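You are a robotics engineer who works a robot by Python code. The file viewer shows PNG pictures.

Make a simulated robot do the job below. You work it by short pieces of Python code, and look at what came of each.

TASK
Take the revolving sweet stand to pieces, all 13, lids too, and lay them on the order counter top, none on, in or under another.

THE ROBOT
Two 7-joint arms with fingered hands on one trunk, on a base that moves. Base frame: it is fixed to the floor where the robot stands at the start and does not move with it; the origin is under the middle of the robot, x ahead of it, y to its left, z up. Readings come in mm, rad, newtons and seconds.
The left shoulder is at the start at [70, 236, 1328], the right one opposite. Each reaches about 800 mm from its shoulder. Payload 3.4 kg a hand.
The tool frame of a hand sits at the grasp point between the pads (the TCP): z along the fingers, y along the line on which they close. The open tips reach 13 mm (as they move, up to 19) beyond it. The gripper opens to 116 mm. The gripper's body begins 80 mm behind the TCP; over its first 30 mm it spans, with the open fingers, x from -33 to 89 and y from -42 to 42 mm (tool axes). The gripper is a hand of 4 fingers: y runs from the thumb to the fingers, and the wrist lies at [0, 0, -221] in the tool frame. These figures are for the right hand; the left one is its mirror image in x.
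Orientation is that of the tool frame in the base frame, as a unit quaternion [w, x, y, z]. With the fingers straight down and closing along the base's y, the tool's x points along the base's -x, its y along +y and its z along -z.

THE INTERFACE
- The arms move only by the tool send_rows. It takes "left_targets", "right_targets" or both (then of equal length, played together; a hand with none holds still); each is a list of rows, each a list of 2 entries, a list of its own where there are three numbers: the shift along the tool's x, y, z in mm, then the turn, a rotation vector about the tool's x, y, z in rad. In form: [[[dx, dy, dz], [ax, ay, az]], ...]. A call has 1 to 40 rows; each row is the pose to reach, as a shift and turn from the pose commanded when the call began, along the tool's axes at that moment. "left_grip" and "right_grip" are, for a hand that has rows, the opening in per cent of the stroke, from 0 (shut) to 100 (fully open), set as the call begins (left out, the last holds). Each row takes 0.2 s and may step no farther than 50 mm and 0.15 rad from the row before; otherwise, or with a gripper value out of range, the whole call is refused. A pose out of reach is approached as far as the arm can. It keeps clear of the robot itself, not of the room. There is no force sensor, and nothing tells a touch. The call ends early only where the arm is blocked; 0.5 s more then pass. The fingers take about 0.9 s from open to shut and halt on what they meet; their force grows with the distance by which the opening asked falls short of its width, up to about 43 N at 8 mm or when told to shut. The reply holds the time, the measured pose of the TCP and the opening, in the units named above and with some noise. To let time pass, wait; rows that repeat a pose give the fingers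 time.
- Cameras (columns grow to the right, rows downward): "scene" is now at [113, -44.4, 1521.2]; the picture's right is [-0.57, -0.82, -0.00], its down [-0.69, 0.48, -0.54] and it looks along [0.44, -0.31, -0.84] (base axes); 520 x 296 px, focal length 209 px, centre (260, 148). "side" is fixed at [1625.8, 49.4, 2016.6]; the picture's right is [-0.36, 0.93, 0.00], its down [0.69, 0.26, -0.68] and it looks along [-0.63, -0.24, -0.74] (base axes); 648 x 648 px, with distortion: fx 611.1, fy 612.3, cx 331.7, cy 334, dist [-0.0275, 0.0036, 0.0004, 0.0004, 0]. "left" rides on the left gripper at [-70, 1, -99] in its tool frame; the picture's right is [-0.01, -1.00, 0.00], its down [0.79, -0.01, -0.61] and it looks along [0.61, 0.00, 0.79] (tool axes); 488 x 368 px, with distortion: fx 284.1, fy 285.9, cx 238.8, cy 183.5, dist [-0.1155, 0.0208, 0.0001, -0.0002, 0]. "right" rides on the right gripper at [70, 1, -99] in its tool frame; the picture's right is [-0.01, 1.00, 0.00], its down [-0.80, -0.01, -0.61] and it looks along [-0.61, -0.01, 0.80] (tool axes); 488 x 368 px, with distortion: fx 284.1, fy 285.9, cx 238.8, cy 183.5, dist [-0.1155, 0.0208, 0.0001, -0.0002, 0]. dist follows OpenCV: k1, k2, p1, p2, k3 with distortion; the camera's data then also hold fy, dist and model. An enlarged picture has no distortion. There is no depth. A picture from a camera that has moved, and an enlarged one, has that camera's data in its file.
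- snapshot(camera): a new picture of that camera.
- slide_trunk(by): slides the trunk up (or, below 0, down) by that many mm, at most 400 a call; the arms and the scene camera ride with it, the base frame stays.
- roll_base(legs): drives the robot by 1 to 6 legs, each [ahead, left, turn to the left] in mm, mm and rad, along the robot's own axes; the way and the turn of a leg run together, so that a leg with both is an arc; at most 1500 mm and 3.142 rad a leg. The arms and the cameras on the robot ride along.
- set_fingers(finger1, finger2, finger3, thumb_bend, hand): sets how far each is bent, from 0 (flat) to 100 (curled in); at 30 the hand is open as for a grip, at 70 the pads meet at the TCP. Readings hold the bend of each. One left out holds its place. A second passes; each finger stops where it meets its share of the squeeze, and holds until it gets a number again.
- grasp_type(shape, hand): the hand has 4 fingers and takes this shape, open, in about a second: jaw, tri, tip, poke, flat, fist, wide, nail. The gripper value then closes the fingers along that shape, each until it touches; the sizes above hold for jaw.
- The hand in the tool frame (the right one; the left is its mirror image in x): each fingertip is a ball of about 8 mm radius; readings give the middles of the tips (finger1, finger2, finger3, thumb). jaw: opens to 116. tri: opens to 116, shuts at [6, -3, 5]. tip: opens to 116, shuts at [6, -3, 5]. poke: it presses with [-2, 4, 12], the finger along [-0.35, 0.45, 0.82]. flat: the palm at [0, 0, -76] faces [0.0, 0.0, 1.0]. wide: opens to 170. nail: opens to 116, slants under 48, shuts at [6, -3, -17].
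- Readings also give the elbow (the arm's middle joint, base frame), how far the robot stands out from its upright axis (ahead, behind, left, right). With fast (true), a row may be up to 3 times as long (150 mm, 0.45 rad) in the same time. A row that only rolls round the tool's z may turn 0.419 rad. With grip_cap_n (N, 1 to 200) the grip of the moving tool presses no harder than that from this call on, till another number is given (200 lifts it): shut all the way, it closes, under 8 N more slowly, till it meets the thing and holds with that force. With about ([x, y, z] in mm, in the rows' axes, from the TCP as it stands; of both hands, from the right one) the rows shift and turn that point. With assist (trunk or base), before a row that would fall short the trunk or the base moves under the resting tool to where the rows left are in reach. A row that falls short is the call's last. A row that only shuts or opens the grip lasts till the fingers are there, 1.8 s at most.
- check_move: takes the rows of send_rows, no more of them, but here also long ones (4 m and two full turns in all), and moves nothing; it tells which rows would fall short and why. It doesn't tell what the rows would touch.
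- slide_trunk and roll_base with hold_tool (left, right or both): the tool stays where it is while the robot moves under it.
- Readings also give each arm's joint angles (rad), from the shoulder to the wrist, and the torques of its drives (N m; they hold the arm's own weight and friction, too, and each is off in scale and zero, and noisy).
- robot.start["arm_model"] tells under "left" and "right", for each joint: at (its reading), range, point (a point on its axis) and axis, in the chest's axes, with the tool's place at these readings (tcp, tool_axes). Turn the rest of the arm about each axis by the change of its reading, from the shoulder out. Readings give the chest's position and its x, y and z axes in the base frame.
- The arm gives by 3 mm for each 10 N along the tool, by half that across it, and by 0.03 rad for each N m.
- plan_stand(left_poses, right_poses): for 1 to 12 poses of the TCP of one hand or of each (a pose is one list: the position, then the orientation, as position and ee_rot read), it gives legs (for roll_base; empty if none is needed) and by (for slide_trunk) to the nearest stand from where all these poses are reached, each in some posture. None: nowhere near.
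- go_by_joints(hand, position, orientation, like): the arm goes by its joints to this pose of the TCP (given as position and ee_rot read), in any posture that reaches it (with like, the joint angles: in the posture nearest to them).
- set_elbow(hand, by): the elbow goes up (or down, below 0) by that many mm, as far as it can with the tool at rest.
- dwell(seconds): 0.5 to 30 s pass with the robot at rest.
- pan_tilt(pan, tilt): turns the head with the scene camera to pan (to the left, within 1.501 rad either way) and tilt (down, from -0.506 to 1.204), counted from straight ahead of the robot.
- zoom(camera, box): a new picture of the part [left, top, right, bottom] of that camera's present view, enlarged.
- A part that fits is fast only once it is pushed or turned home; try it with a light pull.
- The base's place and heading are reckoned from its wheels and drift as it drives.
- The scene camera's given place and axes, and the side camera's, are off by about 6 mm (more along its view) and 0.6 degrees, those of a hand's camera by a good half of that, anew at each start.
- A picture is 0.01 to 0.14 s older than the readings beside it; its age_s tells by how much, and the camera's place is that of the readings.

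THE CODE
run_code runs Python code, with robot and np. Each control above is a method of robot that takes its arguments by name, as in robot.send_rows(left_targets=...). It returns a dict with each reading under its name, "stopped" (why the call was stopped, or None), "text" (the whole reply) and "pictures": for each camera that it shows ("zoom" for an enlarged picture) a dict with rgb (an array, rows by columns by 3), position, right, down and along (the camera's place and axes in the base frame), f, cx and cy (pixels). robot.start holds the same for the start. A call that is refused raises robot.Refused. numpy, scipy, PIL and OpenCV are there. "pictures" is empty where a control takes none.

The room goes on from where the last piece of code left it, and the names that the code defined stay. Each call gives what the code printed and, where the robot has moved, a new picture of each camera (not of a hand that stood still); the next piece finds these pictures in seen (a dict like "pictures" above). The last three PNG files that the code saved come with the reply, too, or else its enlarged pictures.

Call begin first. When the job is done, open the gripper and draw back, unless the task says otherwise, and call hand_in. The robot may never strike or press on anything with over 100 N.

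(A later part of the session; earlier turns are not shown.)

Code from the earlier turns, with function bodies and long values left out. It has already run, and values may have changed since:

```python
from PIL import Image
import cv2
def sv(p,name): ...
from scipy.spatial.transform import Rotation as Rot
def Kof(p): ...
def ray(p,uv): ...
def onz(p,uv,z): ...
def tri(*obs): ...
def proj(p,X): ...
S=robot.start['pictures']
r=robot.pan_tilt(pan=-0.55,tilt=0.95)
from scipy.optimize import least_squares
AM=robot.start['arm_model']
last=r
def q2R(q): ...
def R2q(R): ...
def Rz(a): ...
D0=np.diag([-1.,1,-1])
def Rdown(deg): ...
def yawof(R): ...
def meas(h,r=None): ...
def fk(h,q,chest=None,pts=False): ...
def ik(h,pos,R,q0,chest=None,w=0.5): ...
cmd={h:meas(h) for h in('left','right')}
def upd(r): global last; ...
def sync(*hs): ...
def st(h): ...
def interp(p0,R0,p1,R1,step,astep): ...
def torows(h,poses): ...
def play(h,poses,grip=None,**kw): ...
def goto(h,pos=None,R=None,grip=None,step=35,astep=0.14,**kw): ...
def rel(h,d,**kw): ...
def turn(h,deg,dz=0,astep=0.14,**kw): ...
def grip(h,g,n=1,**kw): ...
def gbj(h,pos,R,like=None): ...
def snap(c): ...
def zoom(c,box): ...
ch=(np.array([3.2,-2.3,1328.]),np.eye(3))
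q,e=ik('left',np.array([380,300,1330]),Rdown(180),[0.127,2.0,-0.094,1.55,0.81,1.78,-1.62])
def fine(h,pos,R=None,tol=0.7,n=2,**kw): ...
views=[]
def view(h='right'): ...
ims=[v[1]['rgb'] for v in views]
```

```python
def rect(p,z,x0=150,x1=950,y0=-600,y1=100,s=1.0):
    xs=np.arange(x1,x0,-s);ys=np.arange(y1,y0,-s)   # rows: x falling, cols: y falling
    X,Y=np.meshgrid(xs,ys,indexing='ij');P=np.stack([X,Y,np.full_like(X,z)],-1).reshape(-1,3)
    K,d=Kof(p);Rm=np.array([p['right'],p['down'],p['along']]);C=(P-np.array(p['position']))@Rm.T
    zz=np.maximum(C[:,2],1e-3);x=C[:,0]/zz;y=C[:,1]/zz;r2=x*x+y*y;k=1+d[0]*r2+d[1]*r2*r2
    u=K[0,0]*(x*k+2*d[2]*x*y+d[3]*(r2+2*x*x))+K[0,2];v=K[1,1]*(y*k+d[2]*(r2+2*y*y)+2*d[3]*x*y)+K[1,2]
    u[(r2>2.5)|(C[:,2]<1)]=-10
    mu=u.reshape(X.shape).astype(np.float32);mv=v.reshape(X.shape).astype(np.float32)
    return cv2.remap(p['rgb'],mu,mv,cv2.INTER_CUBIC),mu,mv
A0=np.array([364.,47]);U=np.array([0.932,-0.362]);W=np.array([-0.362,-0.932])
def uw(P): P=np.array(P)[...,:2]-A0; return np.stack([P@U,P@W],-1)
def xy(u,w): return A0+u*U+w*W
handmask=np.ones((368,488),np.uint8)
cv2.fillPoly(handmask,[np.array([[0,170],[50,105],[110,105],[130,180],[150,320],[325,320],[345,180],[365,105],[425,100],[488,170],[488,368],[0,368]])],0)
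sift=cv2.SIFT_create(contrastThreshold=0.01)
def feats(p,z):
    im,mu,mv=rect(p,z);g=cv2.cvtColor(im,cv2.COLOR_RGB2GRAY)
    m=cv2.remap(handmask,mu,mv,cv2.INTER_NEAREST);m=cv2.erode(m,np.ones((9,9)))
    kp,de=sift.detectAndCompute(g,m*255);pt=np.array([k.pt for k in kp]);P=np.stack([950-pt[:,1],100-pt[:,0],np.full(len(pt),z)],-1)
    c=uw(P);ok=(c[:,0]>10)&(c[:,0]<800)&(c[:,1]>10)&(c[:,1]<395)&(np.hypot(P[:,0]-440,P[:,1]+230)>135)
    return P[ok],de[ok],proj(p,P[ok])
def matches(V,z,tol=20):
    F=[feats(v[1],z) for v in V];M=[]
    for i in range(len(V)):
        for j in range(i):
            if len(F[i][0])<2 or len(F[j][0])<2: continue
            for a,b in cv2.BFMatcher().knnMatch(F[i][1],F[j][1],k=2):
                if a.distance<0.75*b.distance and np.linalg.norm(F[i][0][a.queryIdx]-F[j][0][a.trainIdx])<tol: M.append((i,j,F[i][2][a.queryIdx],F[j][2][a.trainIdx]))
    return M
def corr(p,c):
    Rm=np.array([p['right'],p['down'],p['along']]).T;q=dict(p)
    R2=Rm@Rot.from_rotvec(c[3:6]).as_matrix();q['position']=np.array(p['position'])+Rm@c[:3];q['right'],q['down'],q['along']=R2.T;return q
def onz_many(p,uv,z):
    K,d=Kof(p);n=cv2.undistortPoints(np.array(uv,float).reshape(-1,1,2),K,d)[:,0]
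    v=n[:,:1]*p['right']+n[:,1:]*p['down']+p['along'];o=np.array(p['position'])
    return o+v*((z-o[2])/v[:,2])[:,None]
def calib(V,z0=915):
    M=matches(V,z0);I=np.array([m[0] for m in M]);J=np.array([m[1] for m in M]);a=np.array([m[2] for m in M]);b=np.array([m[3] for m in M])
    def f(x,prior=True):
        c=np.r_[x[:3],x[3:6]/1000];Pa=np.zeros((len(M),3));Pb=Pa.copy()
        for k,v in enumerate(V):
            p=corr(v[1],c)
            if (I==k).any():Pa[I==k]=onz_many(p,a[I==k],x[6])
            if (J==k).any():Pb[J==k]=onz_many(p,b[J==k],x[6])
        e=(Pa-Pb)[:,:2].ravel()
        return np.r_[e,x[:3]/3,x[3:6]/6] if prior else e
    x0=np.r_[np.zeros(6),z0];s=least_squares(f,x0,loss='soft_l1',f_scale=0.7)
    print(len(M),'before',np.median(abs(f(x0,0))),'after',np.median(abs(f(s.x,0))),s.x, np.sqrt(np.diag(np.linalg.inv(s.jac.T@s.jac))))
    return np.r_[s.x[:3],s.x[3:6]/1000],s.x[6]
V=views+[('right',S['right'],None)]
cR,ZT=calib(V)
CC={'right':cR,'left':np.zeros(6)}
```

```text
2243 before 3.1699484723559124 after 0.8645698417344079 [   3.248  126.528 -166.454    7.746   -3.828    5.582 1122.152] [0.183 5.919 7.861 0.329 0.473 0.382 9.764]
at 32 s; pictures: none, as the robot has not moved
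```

```python
def Rtilt(yaw,tilt,side=0):  # tilt>0: fingers swing towards the camera side (camera looks more straight down)
    return Rdown(yaw)@Rot.from_rotvec([0,np.radians(tilt),0]).as_matrix()@Rot.from_rotvec([np.radians(side),0,0]).as_matrix()
turn('right',-180);sync()
for pos,R in [((480,-200,1220),Rtilt(90,20)),((480,-230,1220),Rtilt(45,25)),((500,-230,1220),Rtilt(0,25)),((480,-230,1220),Rtilt(0,-20)),((480,-230,1220),Rtilt(0,0,20)),((480,-230,1220),Rtilt(0,0,-20))]:
    goto('right',pos,R); st('right'); view()
def calib(V,z0=915,fixz=False):
    M=matches(V,z0);I=np.array([m[0] for m in M]);J=np.array([m[1] for m in M]);a=np.array([m[2] for m in M]);b=np.array([m[3] for m in M])
    def f(x,prior=True):
        c=np.r_[x[:3],x[3:6]/1000];Pa=np.zeros((len(M),3));Pb=Pa.copy()
        for k,v in enumerate(V):
            p=corr(v[1],c)
            if (I==k).any():Pa[I==k]=onz_many(p,a[I==k],x[6])
            if (J==k).any():Pb[J==k]=onz_many(p,b[J==k],x[6])
        e=(Pa-Pb)[:,:2].ravel()
        if not prior: return e
        e=e/np.sqrt(np.sqrt(1+e*e))*np.sqrt(10*len(V)/len(e))
        return np.r_[e,x[:3]/3,x[3:6]/6]
    x0=np.r_[np.zeros(6),z0];s=least_squares(f,x0)
    print(len(M),'before',np.median(abs(f(x0,0))),'after',np.median(abs(f(s.x,0))),s.x, np.sqrt(np.diag(np.linalg.inv(s.jac.T@s.jac))))
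    return np.r_[s.x[:3],s.x[3:6]/1000],s.x[6]
V=views+[('right',S['right'],None)]
cR,ZT=calib(V);CC['right']=cR
ims=[v[1]['rgb'] for v in views[8:]]
Image.fromarray(np.vstack([np.hstack(ims[:3]),np.hstack(ims[3:])])).save('a.png')
```

```text
right t 39.3 pos [ 479.1 -199.1 1221.2] yaw 90.0 z-axis [ 0.    -0.343 -0.939] open 116.0 q [-1.07   2.557  1.253  1.658 -1.358  1.805  0.977] stopped None
STOP None err 21.200235847744707 0.5930559102723774
['t: 40.8', 'right hand out of reach, approached as far as the arm can: row 2 (row 2: joint 1, 2 at its end (1 is at the shoulder); short by 2.0 mm and 0.07 rad)', "right joints allow a turn about the tool's z of: [1.745, -4.014]"]
right t 40.8 pos [ 478.2 -208.9 1221. ] yaw 78.8 z-axis [-0.071 -0.353 -0.933] open 116.0 q [-1.159  2.553  1.34   1.595 -1.386  1.904  1.136] stopped None
STOP None err 30.68370903264468 1.306263233890839
['t: 42.1', 'right hand out of reach, approached as far as the arm can: row 1 (row 1: joint 1, 2 at its end (1 is at the shoulder); short by 3.0 mm and 0.07 rad)', "right joints allow a turn about the tool's z of: [1.745, -4.189]"]
right t 42.1 pos [ 476.2 -210.7 1221.6] yaw 74.8 z-axis [-0.097 -0.349 -0.932] open 116.0 q [-1.155  2.553  1.33   1.576 -1.365  1.911  1.187] stopped None
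right t 45.3 pos [ 481.3 -231.1 1220. ] yaw 0.3 z-axis [ 0.343  0.007 -0.939] open 116.0 q [-0.77   2.124  0.99   2.059 -1.447  1.292  2.525] stopped None
right t 47.1 pos [ 482.  -229.7 1219.2] yaw 0.2 z-axis [-0.006 -0.341 -0.94 ] open 116.0 q [-0.867  2.555  0.974  1.681 -1.236  1.646  2.443] stopped None
right t 49.6 pos [ 481.6 -231.7 1219.2] yaw 0.3 z-axis [ 0.001  0.341 -0.94 ] open 116.0 q [-0.859  2.154  0.965  1.693 -0.909  1.356  2.112] stopped None
10643 before 2.187555916263932 after 0.8408511068860776 [  1.416   0.505  -2.53    2.307   5.255  -4.243 920.285] [0.806 0.715 0.494 1.392 1.695 1.    0.771]
at 50 s; pictures: scene, right, side, a.png
```

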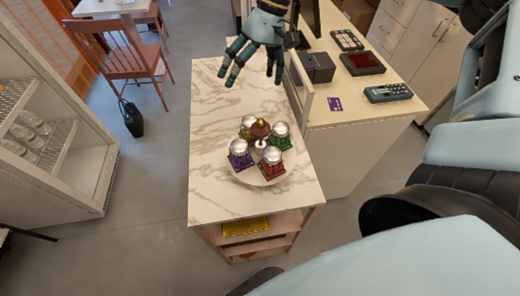

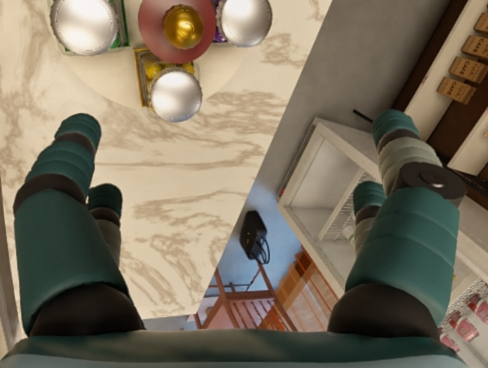

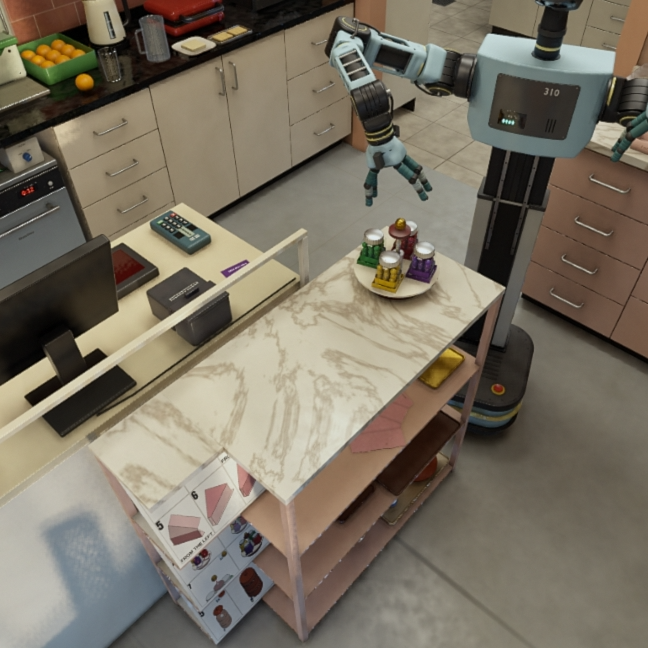

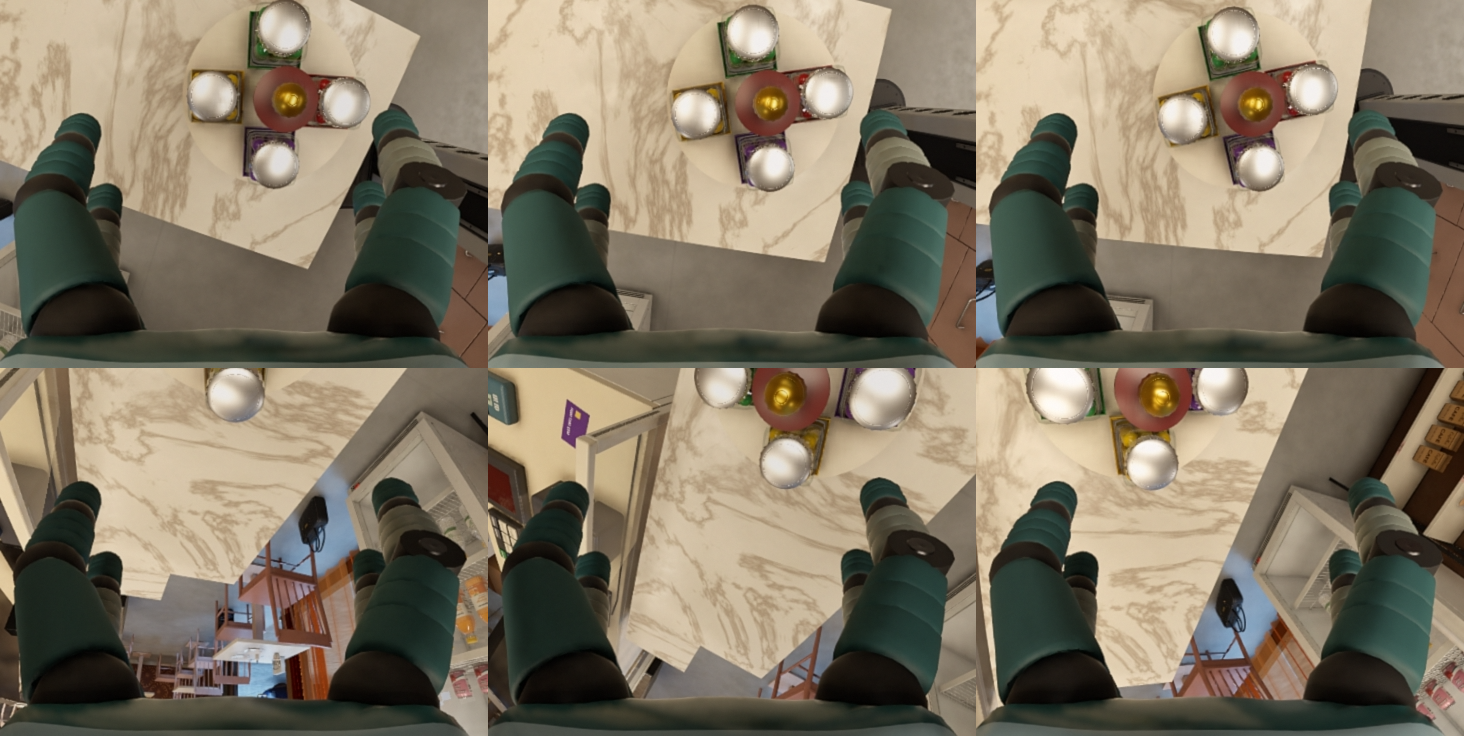

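```python
goto('right',[400,-230,1230],0)
r=upd(robot.set_elbow(hand='right',by=-80));st('right');print(last['right_elbow'])
fine('right',[300,-130,1150],-35);st('right')
def cz(h,box): return corr(zoom(h,box),CC[h]) if False else corrz(h,box)
def corrz(h,box):
    p=zoom(h,box); return corr(p,CC[h]) if h in CC else p
def zoomat(h,X,half=60,p=None):
    p=p or snap(h); u,v=proj(corr(p,CC[h]) if h in CC else p,X)[0]; Hh,Ww=p['rgb'].shape[:2]
    hw=half*Ww/Hh
    u=np.clip(u,hw,Ww-hw);v=np.clip(v,half,Hh-half)
    return corrz(h,[u-hw,v-half,u+hw,v+half])
def up(p,k=2):
    q=dict(p);q['rgb']=cv2.resize(p['rgb'],None,fx=k,fy=k,interpolation=cv2.INTER_CUBIC)
    q['f']=p['f']*k;q['fy']=p.get('fy',p['f'])*k;q['cx']=(p['cx']+.5)*k-.5;q['cy']=(p['cy']+.5)*k-.5;return q
z1=up(zoomat('right',[440,-230,1030],100));sv(z1,'a.png')
print({k:v for k,v in z1.items() if k!='rgb'})
```

```text
right t 52.5 pos [ 401.1 -232.4 1228.6] yaw 0.3 z-axis [ 0.002  0.002 -1.   ] open 116.0 q [-1.129  2.054  1.484  2.047 -1.248  1.74   2.546] stopped None
[208.6, -463.4, 1389.8]
STOP None err 47.511051345976284 0.17150942422344218
['t: 54.1', 'right hand out of reach, approached as far as the arm can: row 4 (row 4: joint 2, 7 at its end (1 is at the shoulder); short by 12.0 mm and 0.052 rad)', "right joints allow a turn about the tool's z of: [0.0, -6.283]"]
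right t 54.1 pos [ 328.7 -160.  1173.1] yaw -25.2 z-axis [-0.005  0.005 -1.   ] open 116.0 q [-0.321  2.557  0.569  2.354 -0.813  0.99   3.014] stopped None
{'position': array([ 264.904, -128.051, 1275.133]), 'right': array([0.427, 0.904, 0.006]), 'down': array([ 0.723, -0.346,  0.598]), 'along': array([ 0.543, -0.251, -0.801]), 'f': 999.2, 'cx': 555.1, 'cy': 321.9, 'age_s': 0.067, 'fy': 999.2}
at 54 s; pictures: scene, right, side, a.png
```

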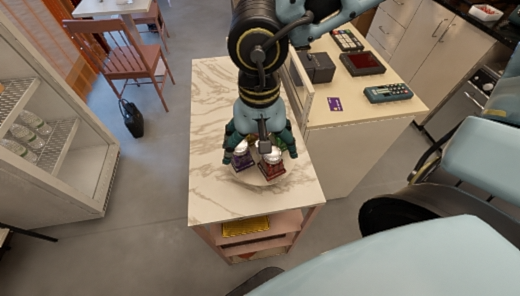

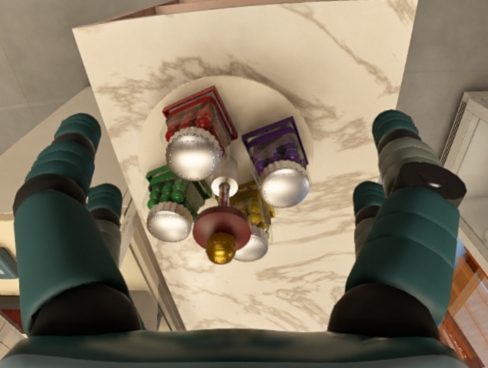

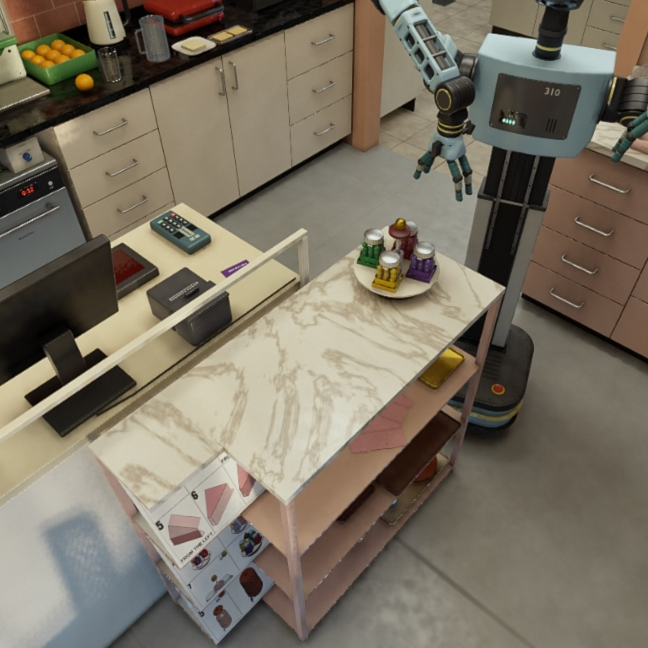

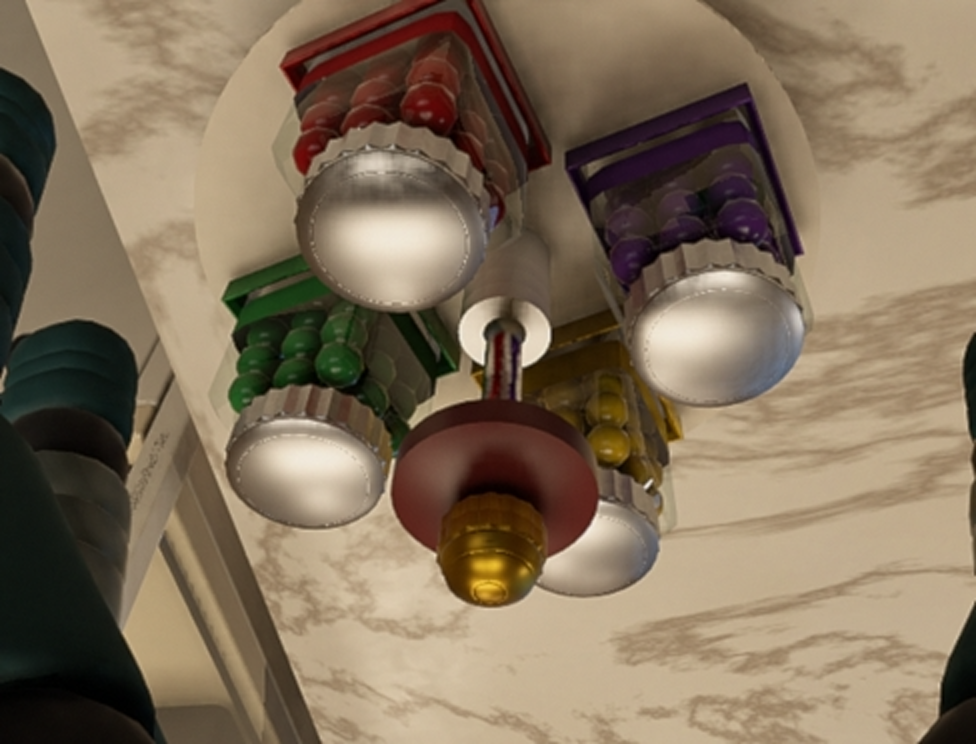

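```python
from scipy import ndimage as ndi
def circ(c,r,n=72):
    a=np.linspace(0,2*np.pi,n,endpoint=False);return np.stack([c[0]+r*np.cos(a),c[1]+r*np.sin(a),np.full(n,c[2])],-1)
def sq(c,half,ang):
    a=np.radians(ang+45+90*np.arange(4));return np.stack([c[0]+half*2**.5*np.cos(a),c[1]+half*2**.5*np.sin(a),np.full(4,c[2])],-1)
def draw(p,curves,name=None,col=(0,255,255)):
    im=p['rgb'].copy()
    for c in curves:
        uv=proj(p,c);cv2.polylines(im,[np.round(uv*16).astype(np.int32)],True,col,1,cv2.LINE_AA,4)
    if name: Image.fromarray(im).save(name)
    return im
def fitcirc(obs,x0,fix={}):
    # obs: list of (pic,[uv...]); x=(cx,cy,z,r)
    free=[i for i in range(4) if i not in fix]
    def full(y):
        x=np.array(x0,float);x[free]=y
        for k in fix:x[k]=fix[k]
        return x
    def f(y):
        x=full(y);return np.concatenate([np.hypot(*(onz_many(p,uv,x[2])[:,:2]-x[:2]).T)-x[3] for p,uv in obs])
    s=least_squares(f,np.array(x0,float)[free],loss='soft_l1');return full(s.x),np.std(s.fun)
# disc outline by colour in the upright views
obs=[]
for h,p,_ in views[:11]:
    p=corr(p,cR);im=p['rgb'].astype(float);c=proj(p,[440,-230.5,1090])[0]
    cs=proj(p,circ([440,-230.5,1090],28,36));pts=[]
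    gr=np.sqrt(sum(ndi.gaussian_gradient_magnitude(im[...,k],0.8)**2 for k in range(3)))
    for e in cs:
        d=(e-c)/np.linalg.norm(e-c);t=np.arange(-4,4.01,.25);g=ndi.map_coordinates(gr,[(e[1]+t*d[1]),(e[0]+t*d[0])],order=1)
        pts.append(e+t[g.argmax()]*d)
    obs.append((p,pts))
print(fitcirc(obs,[440,-230,1090,28]))
lids={}
for n,c0 in dict(green=(437,-297.6),yellow=(506.5,-234),purple=(442.5,-162.5),red=(373.5,-227.3)).items():
    obs=[]
    for h,p,_ in views[:11]:
        p=corr(p,cR);im=p['rgb'].astype(float);c=proj(p,[*c0,1048])[0]
        cs=proj(p,circ([*c0,1048],25.5,36));pts=[]
        gr=np.sqrt(sum(ndi.gaussian_gradient_magnitude(im[...,k],0.8)**2 for k in range(3)))
        for e in cs:
            if not(5<e[1]<360):continue
            d=(e-c)/np.linalg.norm(e-c);t=np.arange(-3,3.01,.25);g=ndi.map_coordinates(gr,[(e[1]+t*d[1]),(e[0]+t*d[0])],order=1)
            pts.append(e+t[g.argmax()]*d)
        if pts: obs.append((p,pts))
    lids[n]=fitcirc(obs,[*c0,1048,25.5])[0];print(n,lids[n])
C=np.mean([v[:2] for v in lids.values()],0);print(C)
cur=[circ([*C,1092],28),circ([*C,1084],28),circ([*C,1096],14),circ([*C,1106],14),circ([*C,1117],4),circ([*C,1020],14),circ([*C,965],113)]
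for n,v in lids.items(): cur+=[circ([*v[:2],1050],25.5),circ([*v[:2],1036],25.5),sq([*v[:2],975],32,-3)]
draw(z1,cur,'a.png')
```

```text
(array([ 438.012, -229.014, 1087.594,   29.049]), np.float64(1.7245358471923364))
green [ 435.856 -296.614 1051.084   24.795]
yellow [ 506.064 -232.636 1050.138   24.859]
purple [ 441.476 -160.725 1049.568   25.192]
red [ 371.803 -226.522 1049.731   25.81 ]
[ 438.8   -229.124]
at 54 s; pictures: a.png
```

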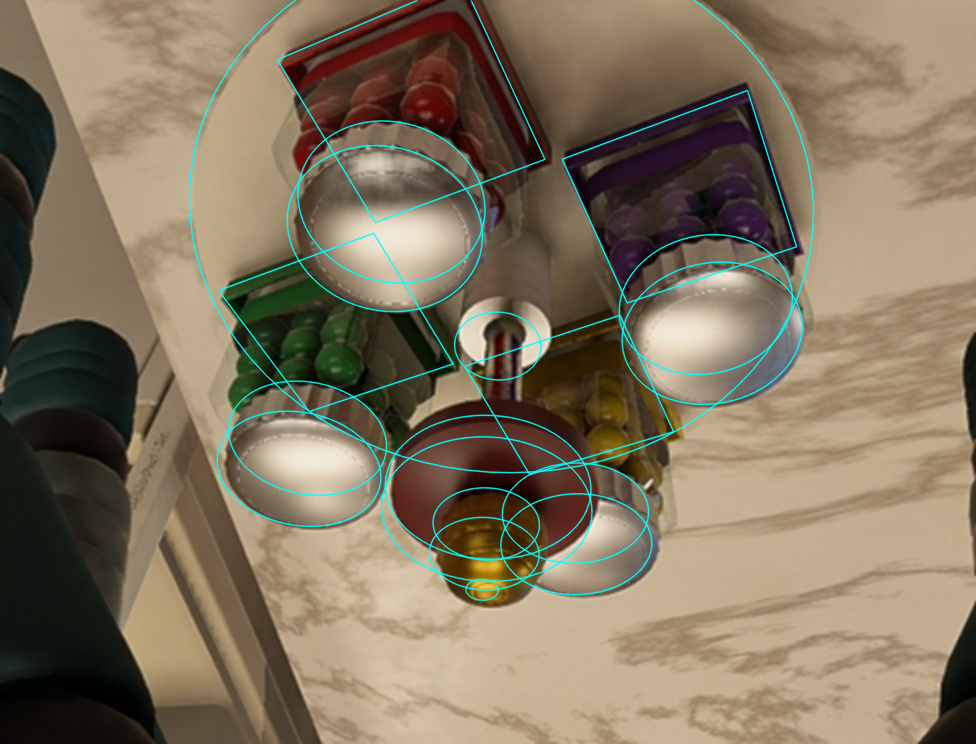

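```python
fine('right',[*C,1200],0);st('right')
ims=[]
for shp in ['tri','tip','nail','jaw']:
    upd(robot.grasp_type(shape=shp,hand='right'));print(shp,100,last['right_opening'],last['right_fingertips'],last['right_bend'])
    row=[]
    for g in (50,25,0):
        grip('right',g);print(shp,g,last['right_opening'],last['right_fingertips'],last['right_bend'])
        if g==25:
            a=zoom('side',[350,100,470,220])['rgb'];b=snap('right')['rgb']
            ims.append(np.vstack([cv2.resize(a,(488,488)),b]))
Image.fromarray(np.hstack(ims)).save('a.png')
```

```text
right t 56.9 pos [ 439.4 -229.5 1199.4] yaw 0.1 z-axis [-0.002  0.004 -1.   ] open 116.0 q [-0.56   2.384  0.637  1.925 -0.956  1.274  2.306] stopped None
tri 100 116.0 [[19.4, 66.4, 4.9], [-18.8, 65.9, 4.6], [-19.1, -65.6, 5.3], [19.5, -66.6, 5.1]] [30.0, 30.0, 30.0, 30.0]
tri 50 57.1 [[19.0, 35.7, 5.1], [-19.4, 36.0, 5.3], [-18.8, -36.6, 5.3], [19.1, -37.6, 5.3]] [50.0, 50.0, 50.0, 50.0]
tri 25 28.1 [[17.8, 20.7, 5.0], [-19.3, 21.1, 5.4], [-19.7, -21.7, 4.1], [19.0, -21.7, 4.6]] [61.0, 61.0, 61.0, 60.0]
tri 0 0.0 [[18.5, 5.1, 5.4], [-18.4, 4.0, 4.1], [-18.9, -6.6, 3.5], [18.8, -4.9, 3.9]] [71.0, 72.0, 71.0, 70.0]
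tip 100 114.6 [[18.5, 56.1, 7.8], [-19.8, 57.0, 6.4], [-18.9, -58.1, 7.7], [19.2, -59.3, 6.8]] [36.0, 36.0, 35.0, 31.0]
tip 50 57.5 [[19.4, 35.5, 4.8], [-19.1, 37.4, 3.6], [-19.0, -37.2, 3.9], [18.6, -37.5, 4.5]] [51.0, 50.0, 50.0, 50.0]
tip 25 28.4 [[19.2, 22.0, 3.7], [-18.6, 22.3, 4.1], [-19.0, -22.1, 5.0], [18.8, -22.2, 4.5]] [60.0, 61.0, 61.0, 60.0]
tip 0 0.0 [[19.5, 6.3, 5.7], [-19.6, 6.0, 4.2], [-18.5, -6.1, 4.7], [19.0, -4.8, 4.9]] [70.0, 71.0, 71.0, 70.0]
nail 100 114.7 [[18.6, 61.8, 6.2], [-18.6, 62.0, 6.0], [-18.3, -62.0, 6.2], [19.3, -62.7, 5.4]] [33.0, 33.0, 33.0, 31.0]
nail 50 57.9 [[18.0, 35.1, -7.1], [-18.9, 35.4, -7.4], [-18.9, -36.8, -6.4], [18.6, -36.7, -8.3]] [52.0, 51.0, 51.0, 48.0]
nail 25 28.3 [[19.1, 22.8, -16.5], [-19.0, 21.9, -17.3], [-18.5, -21.5, -16.4], [18.8, -21.7, -16.9]] [64.0, 64.0, 64.0, 48.0]
nail 0 0.1 [[19.5, 5.0, -19.3], [-19.2, 4.1, -18.8], [-19.4, -4.0, -19.6], [19.8, -3.0, -19.3]] [77.0, 78.0, 78.0, 57.0]
jaw 100 112.5 [[19.6, 59.9, 6.3], [-19.6, 58.6, 6.7], [-18.9, -59.3, 6.7], [18.5, -64.0, 4.4]] [34.0, 35.0, 35.0, 30.0]
jaw 50 57.1 [[19.6, 35.7, 4.9], [-18.6, 36.3, 4.2], [-18.8, -37.9, 5.5], [18.7, -36.7, 4.5]] [51.0, 50.0, 50.0, 50.0]
jaw 25 28.6 [[18.6, 21.2, 3.3], [-19.2, 22.5, 4.1], [-18.8, -21.7, 6.1], [19.0, -22.4, 4.8]] [61.0, 61.0, 60.0, 60.0]
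jaw 0 0.0 [[19.1, 9.0, 3.8], [-18.9, 6.5, 3.9], [-18.8, -5.3, 5.8], [19.0, -1.8, 3.9]] [70.0, 71.0, 71.0, 70.0]
at 79 s; pictures: scene, right, side, a.png
```

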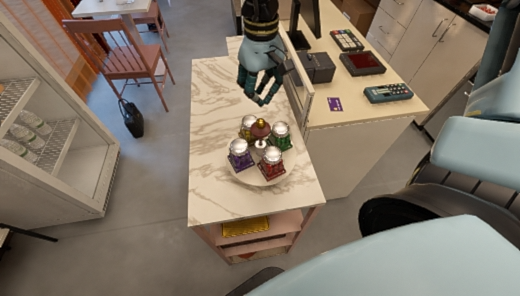

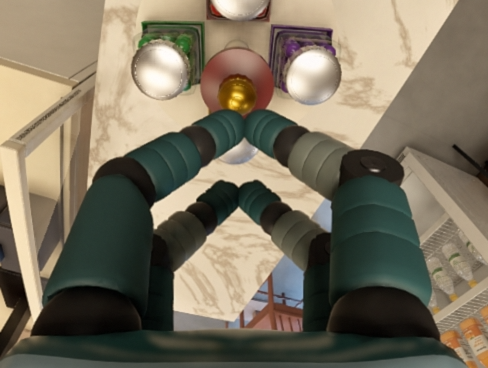

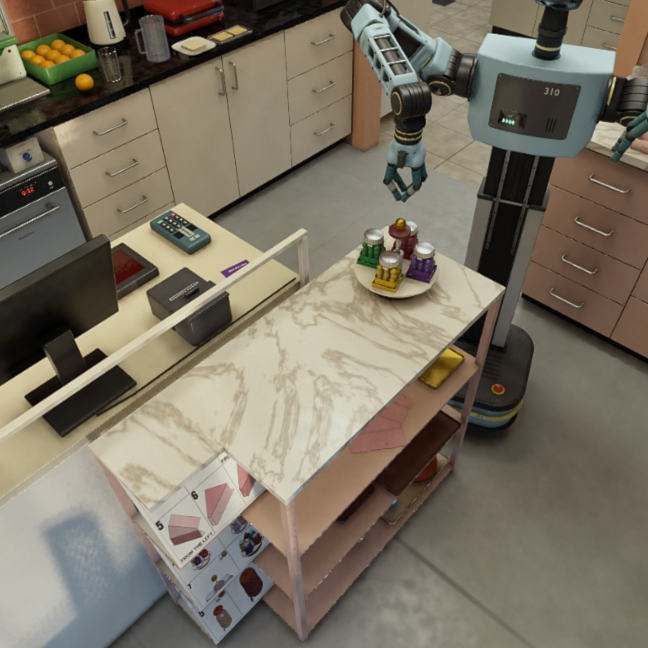

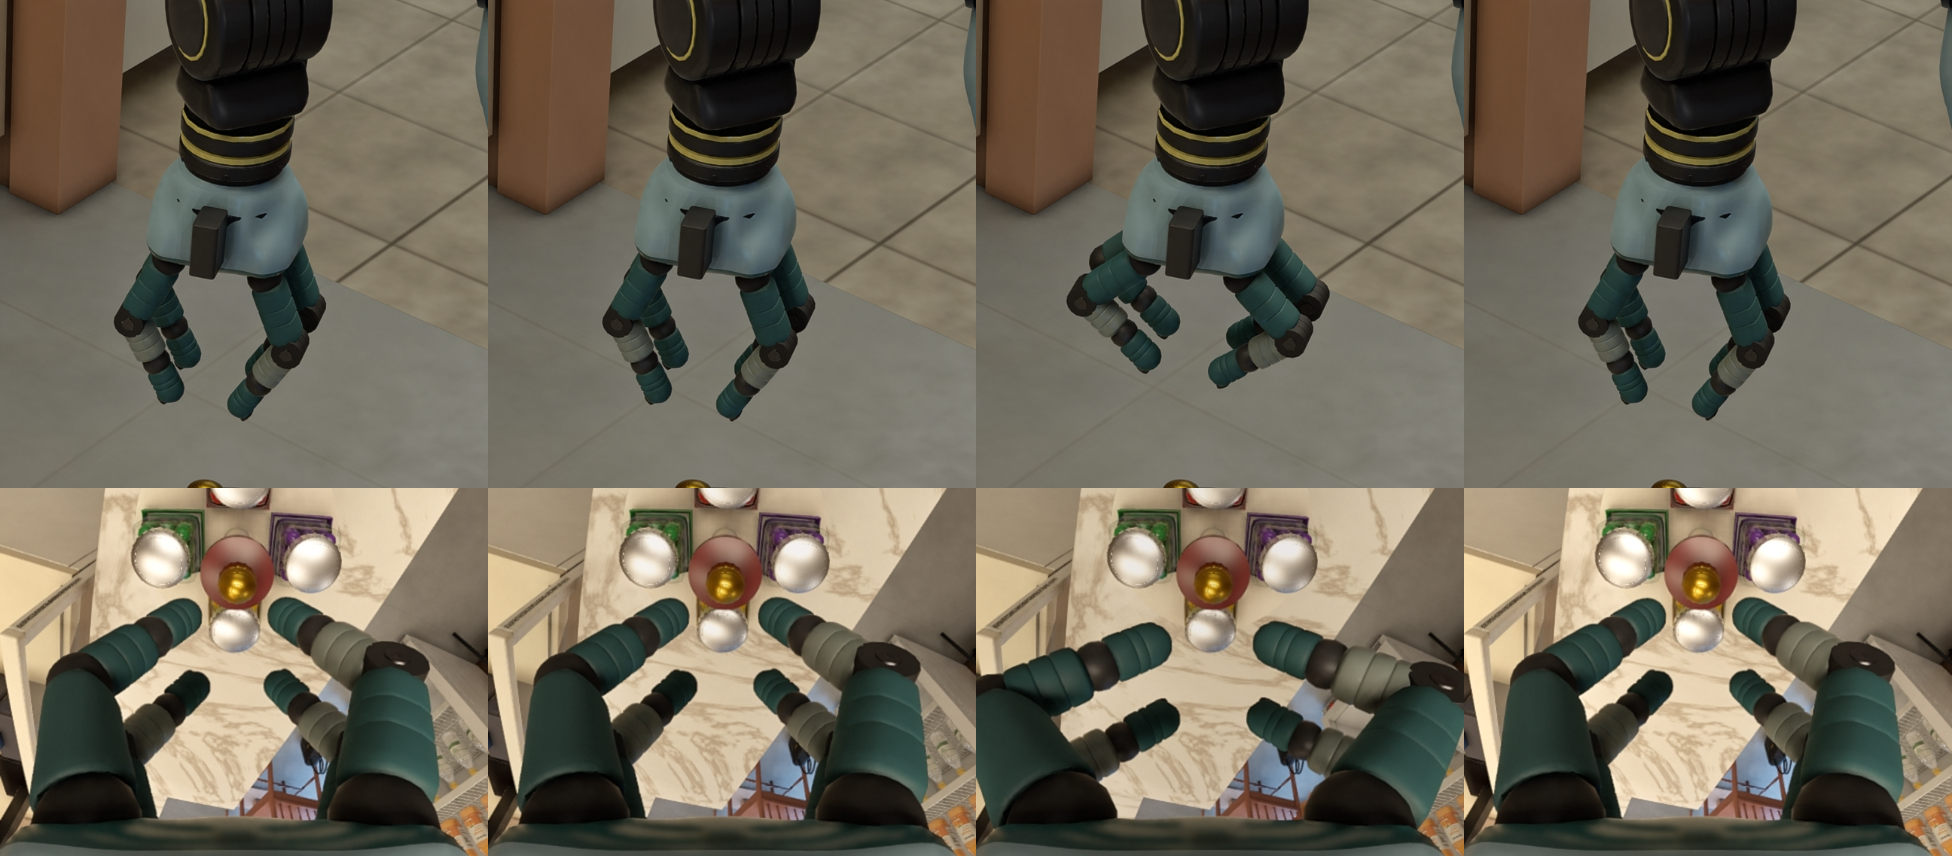

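```python
fine('right',[*C,1150],-20,grip=40);st('right')
fine('right',[*C,1108],-20,step=15);st('right');print(last['right_fingertips'])
def look(h='right',X=None,half=45,name='a.png',extra=None):
    X=meas(h)[0] if X is None else np.array(X,float)
    u,v=proj(S['side'],X)[0]+SOFF
    a=zoom('side',[u-half,v-half,u+half,v+half])['rgb']
    b=zoom(h,[120,40,360,240])['rgb'];b=cv2.resize(b,(int(b.shape[1]*648/b.shape[0]),648),interpolation=cv2.INTER_CUBIC)
    Image.fromarray(np.hstack([a,b])).save(name)
SOFF=np.zeros(2)
look()
```

```text
right t 81.2 pos [ 438.9 -229.2 1150.5] yaw -19.8 z-axis [-0.002  0.002 -1.   ] open 45.0 q [-0.649  2.389  0.597  1.967 -1.042  1.154  2.695] stopped None
right t 83.7 pos [ 439.1 -229.5 1107.9] yaw -19.9 z-axis [ 0.008 -0.001 -1.   ] open 45.1 q [-0.733  2.405  0.564  1.988 -1.124  1.049  2.742] stopped None
[[19.1, 31.5, 5.4], [-19.2, 31.7, 5.7], [-18.8, -30.6, 4.8], [19.0, -30.9, 3.7]]
at 84 s; pictures: scene, right, side, a.png
```

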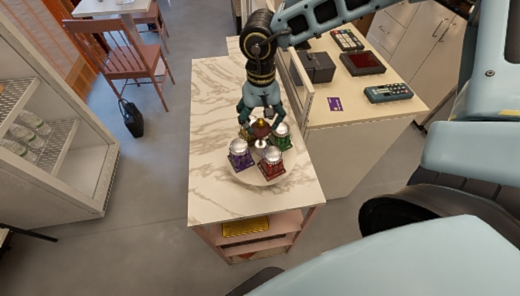

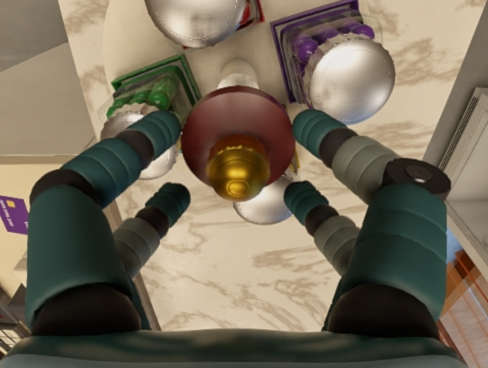

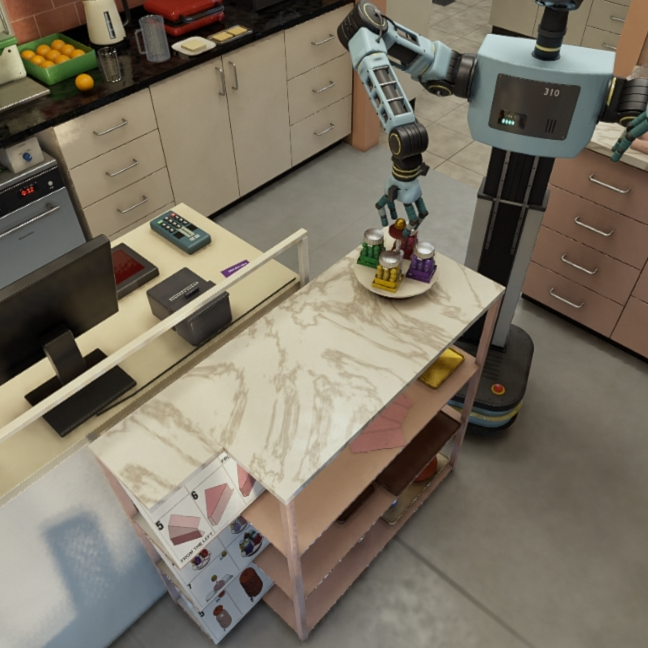

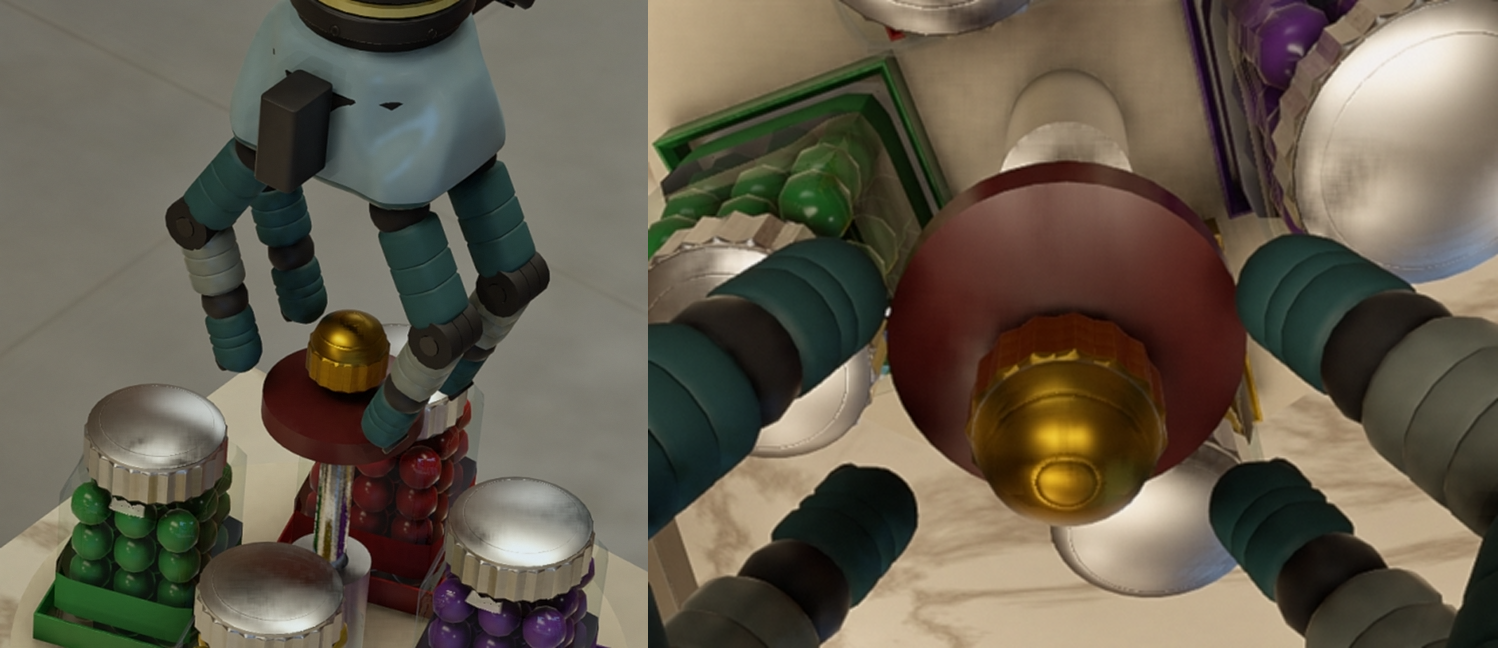

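```python
grip('right',0,grip_cap_n=15);upd(robot.dwell(seconds=0.5));st('right');print(last['right_fingertips'],last['right_joint torques'])
look()
p=up(corrz('right',[160,90,320,220]))
cur=[circ([*C,1086],28.5),circ([*C,1097.5],14),circ([*C,1109.5],14),circ([*C,1118],3.5)]
draw(p,cur,'b.png')
```

```text
right t 86.6 pos [ 437.6 -228.7 1106.7] yaw -19.8 z-axis [ 0.008 -0.001 -1.   ] open 1.7 q [-0.735  2.407  0.564  1.988 -1.126  1.045  2.742] stopped None
[[18.5, 3.8, 2.9], [-19.3, 5.6, 3.9], [-18.7, -5.1, 3.0], [18.5, -6.8, 3.5]] [11.26, 2.6, 4.87, -3.89, -0.37, -0.21, 0.04]
at 87 s; pictures: scene, right, side, a.png, b.png
```

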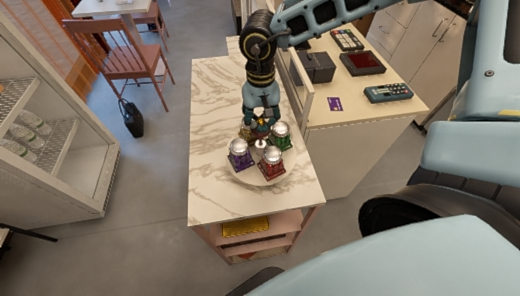

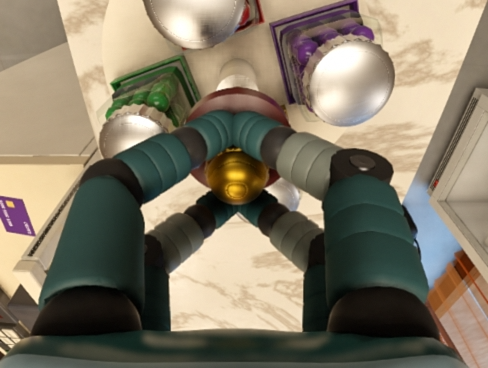

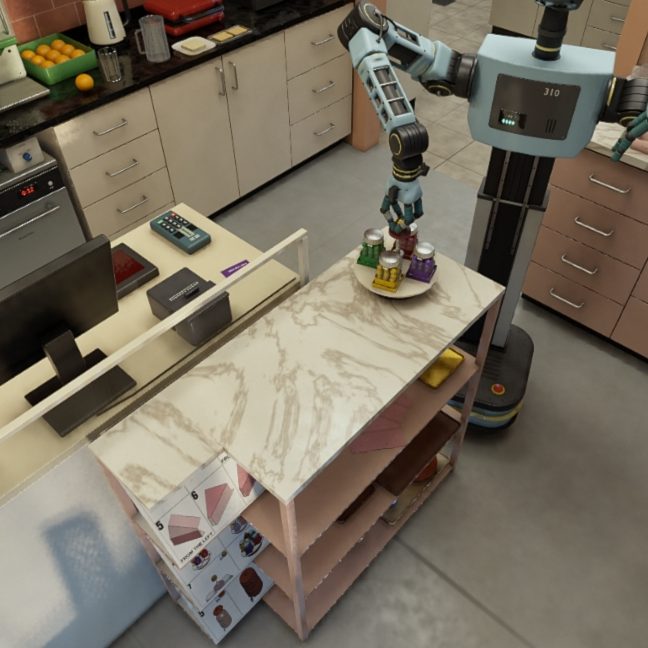

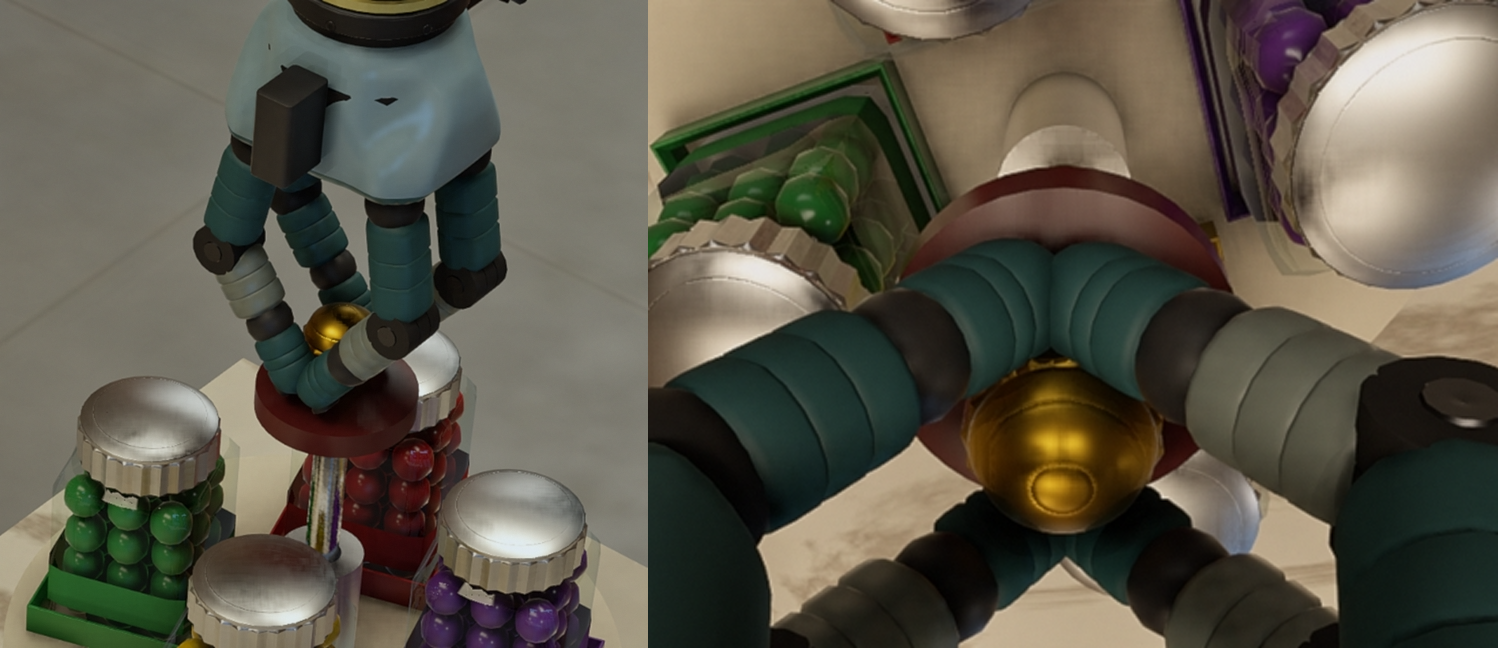

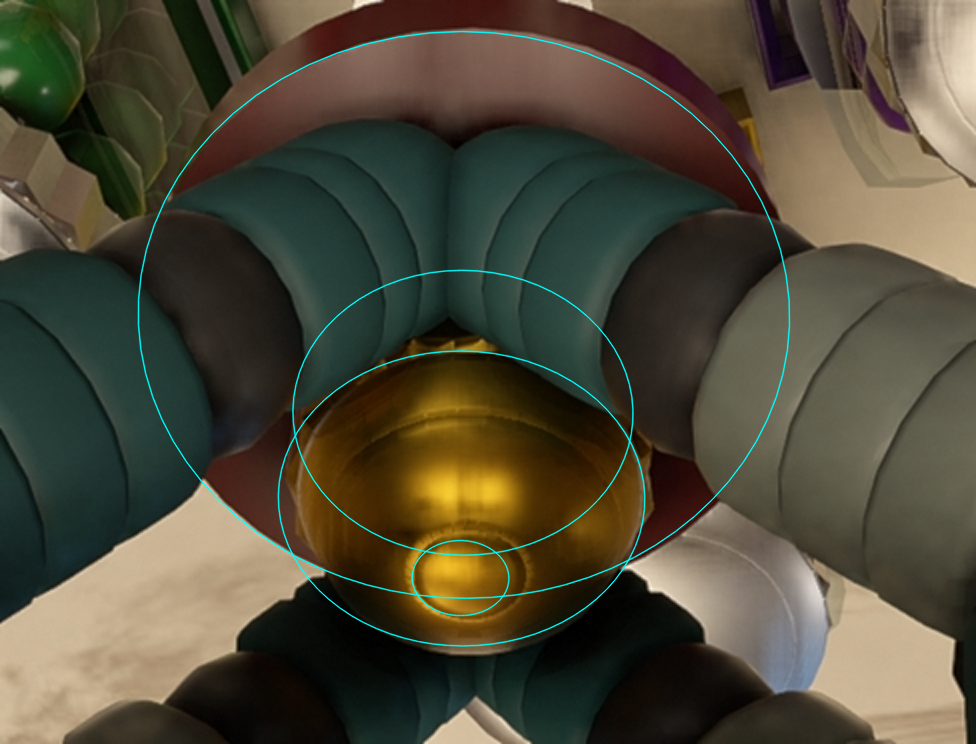

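```python
ims=[];ims2=[]
for k in range(4):
    if k: turn('right',9,astep=0.08)
    ims.append(zoom('right',[200,135,280,215])['rgb']);ims2.append(cv2.resize(zoom('side',[380,210,420,250])['rgb'],(488,488)))
    print(meas('right')[0],yawof(meas('right')[1]),last['right_joint torques'],last['right_opening'])
Image.fromarray(np.vstack([np.hstack(ims),np.hstack([cv2.resize(i,(ims[0].shape[1],)*2) for i in ims2])])).save('a.png')
```

```text
[ 437.6 -228.7 1106.7] -19.809847663393043 [11.26, 2.6, 4.87, -3.89, -0.37, -0.21, 0.04] 1.7
[ 438.  -228.4 1107.3] -11.022203898116985 [11.31, 2.34, 4.88, -3.56, -0.28, -0.12, -0.06] 1.4
[ 437.6 -228.4 1106.8] -2.291505066546137 [11.01, 2.21, 5.22, -2.44, 0.06, -0.1, -0.05] 0.1
[ 437.6 -228.3 1107.2] 6.880272544660933 [10.03, 3.05, 4.5, -2.85, -0.24, -0.07, -0.05] 0.0
at 90 s; pictures: scene, right, side, a.png
```

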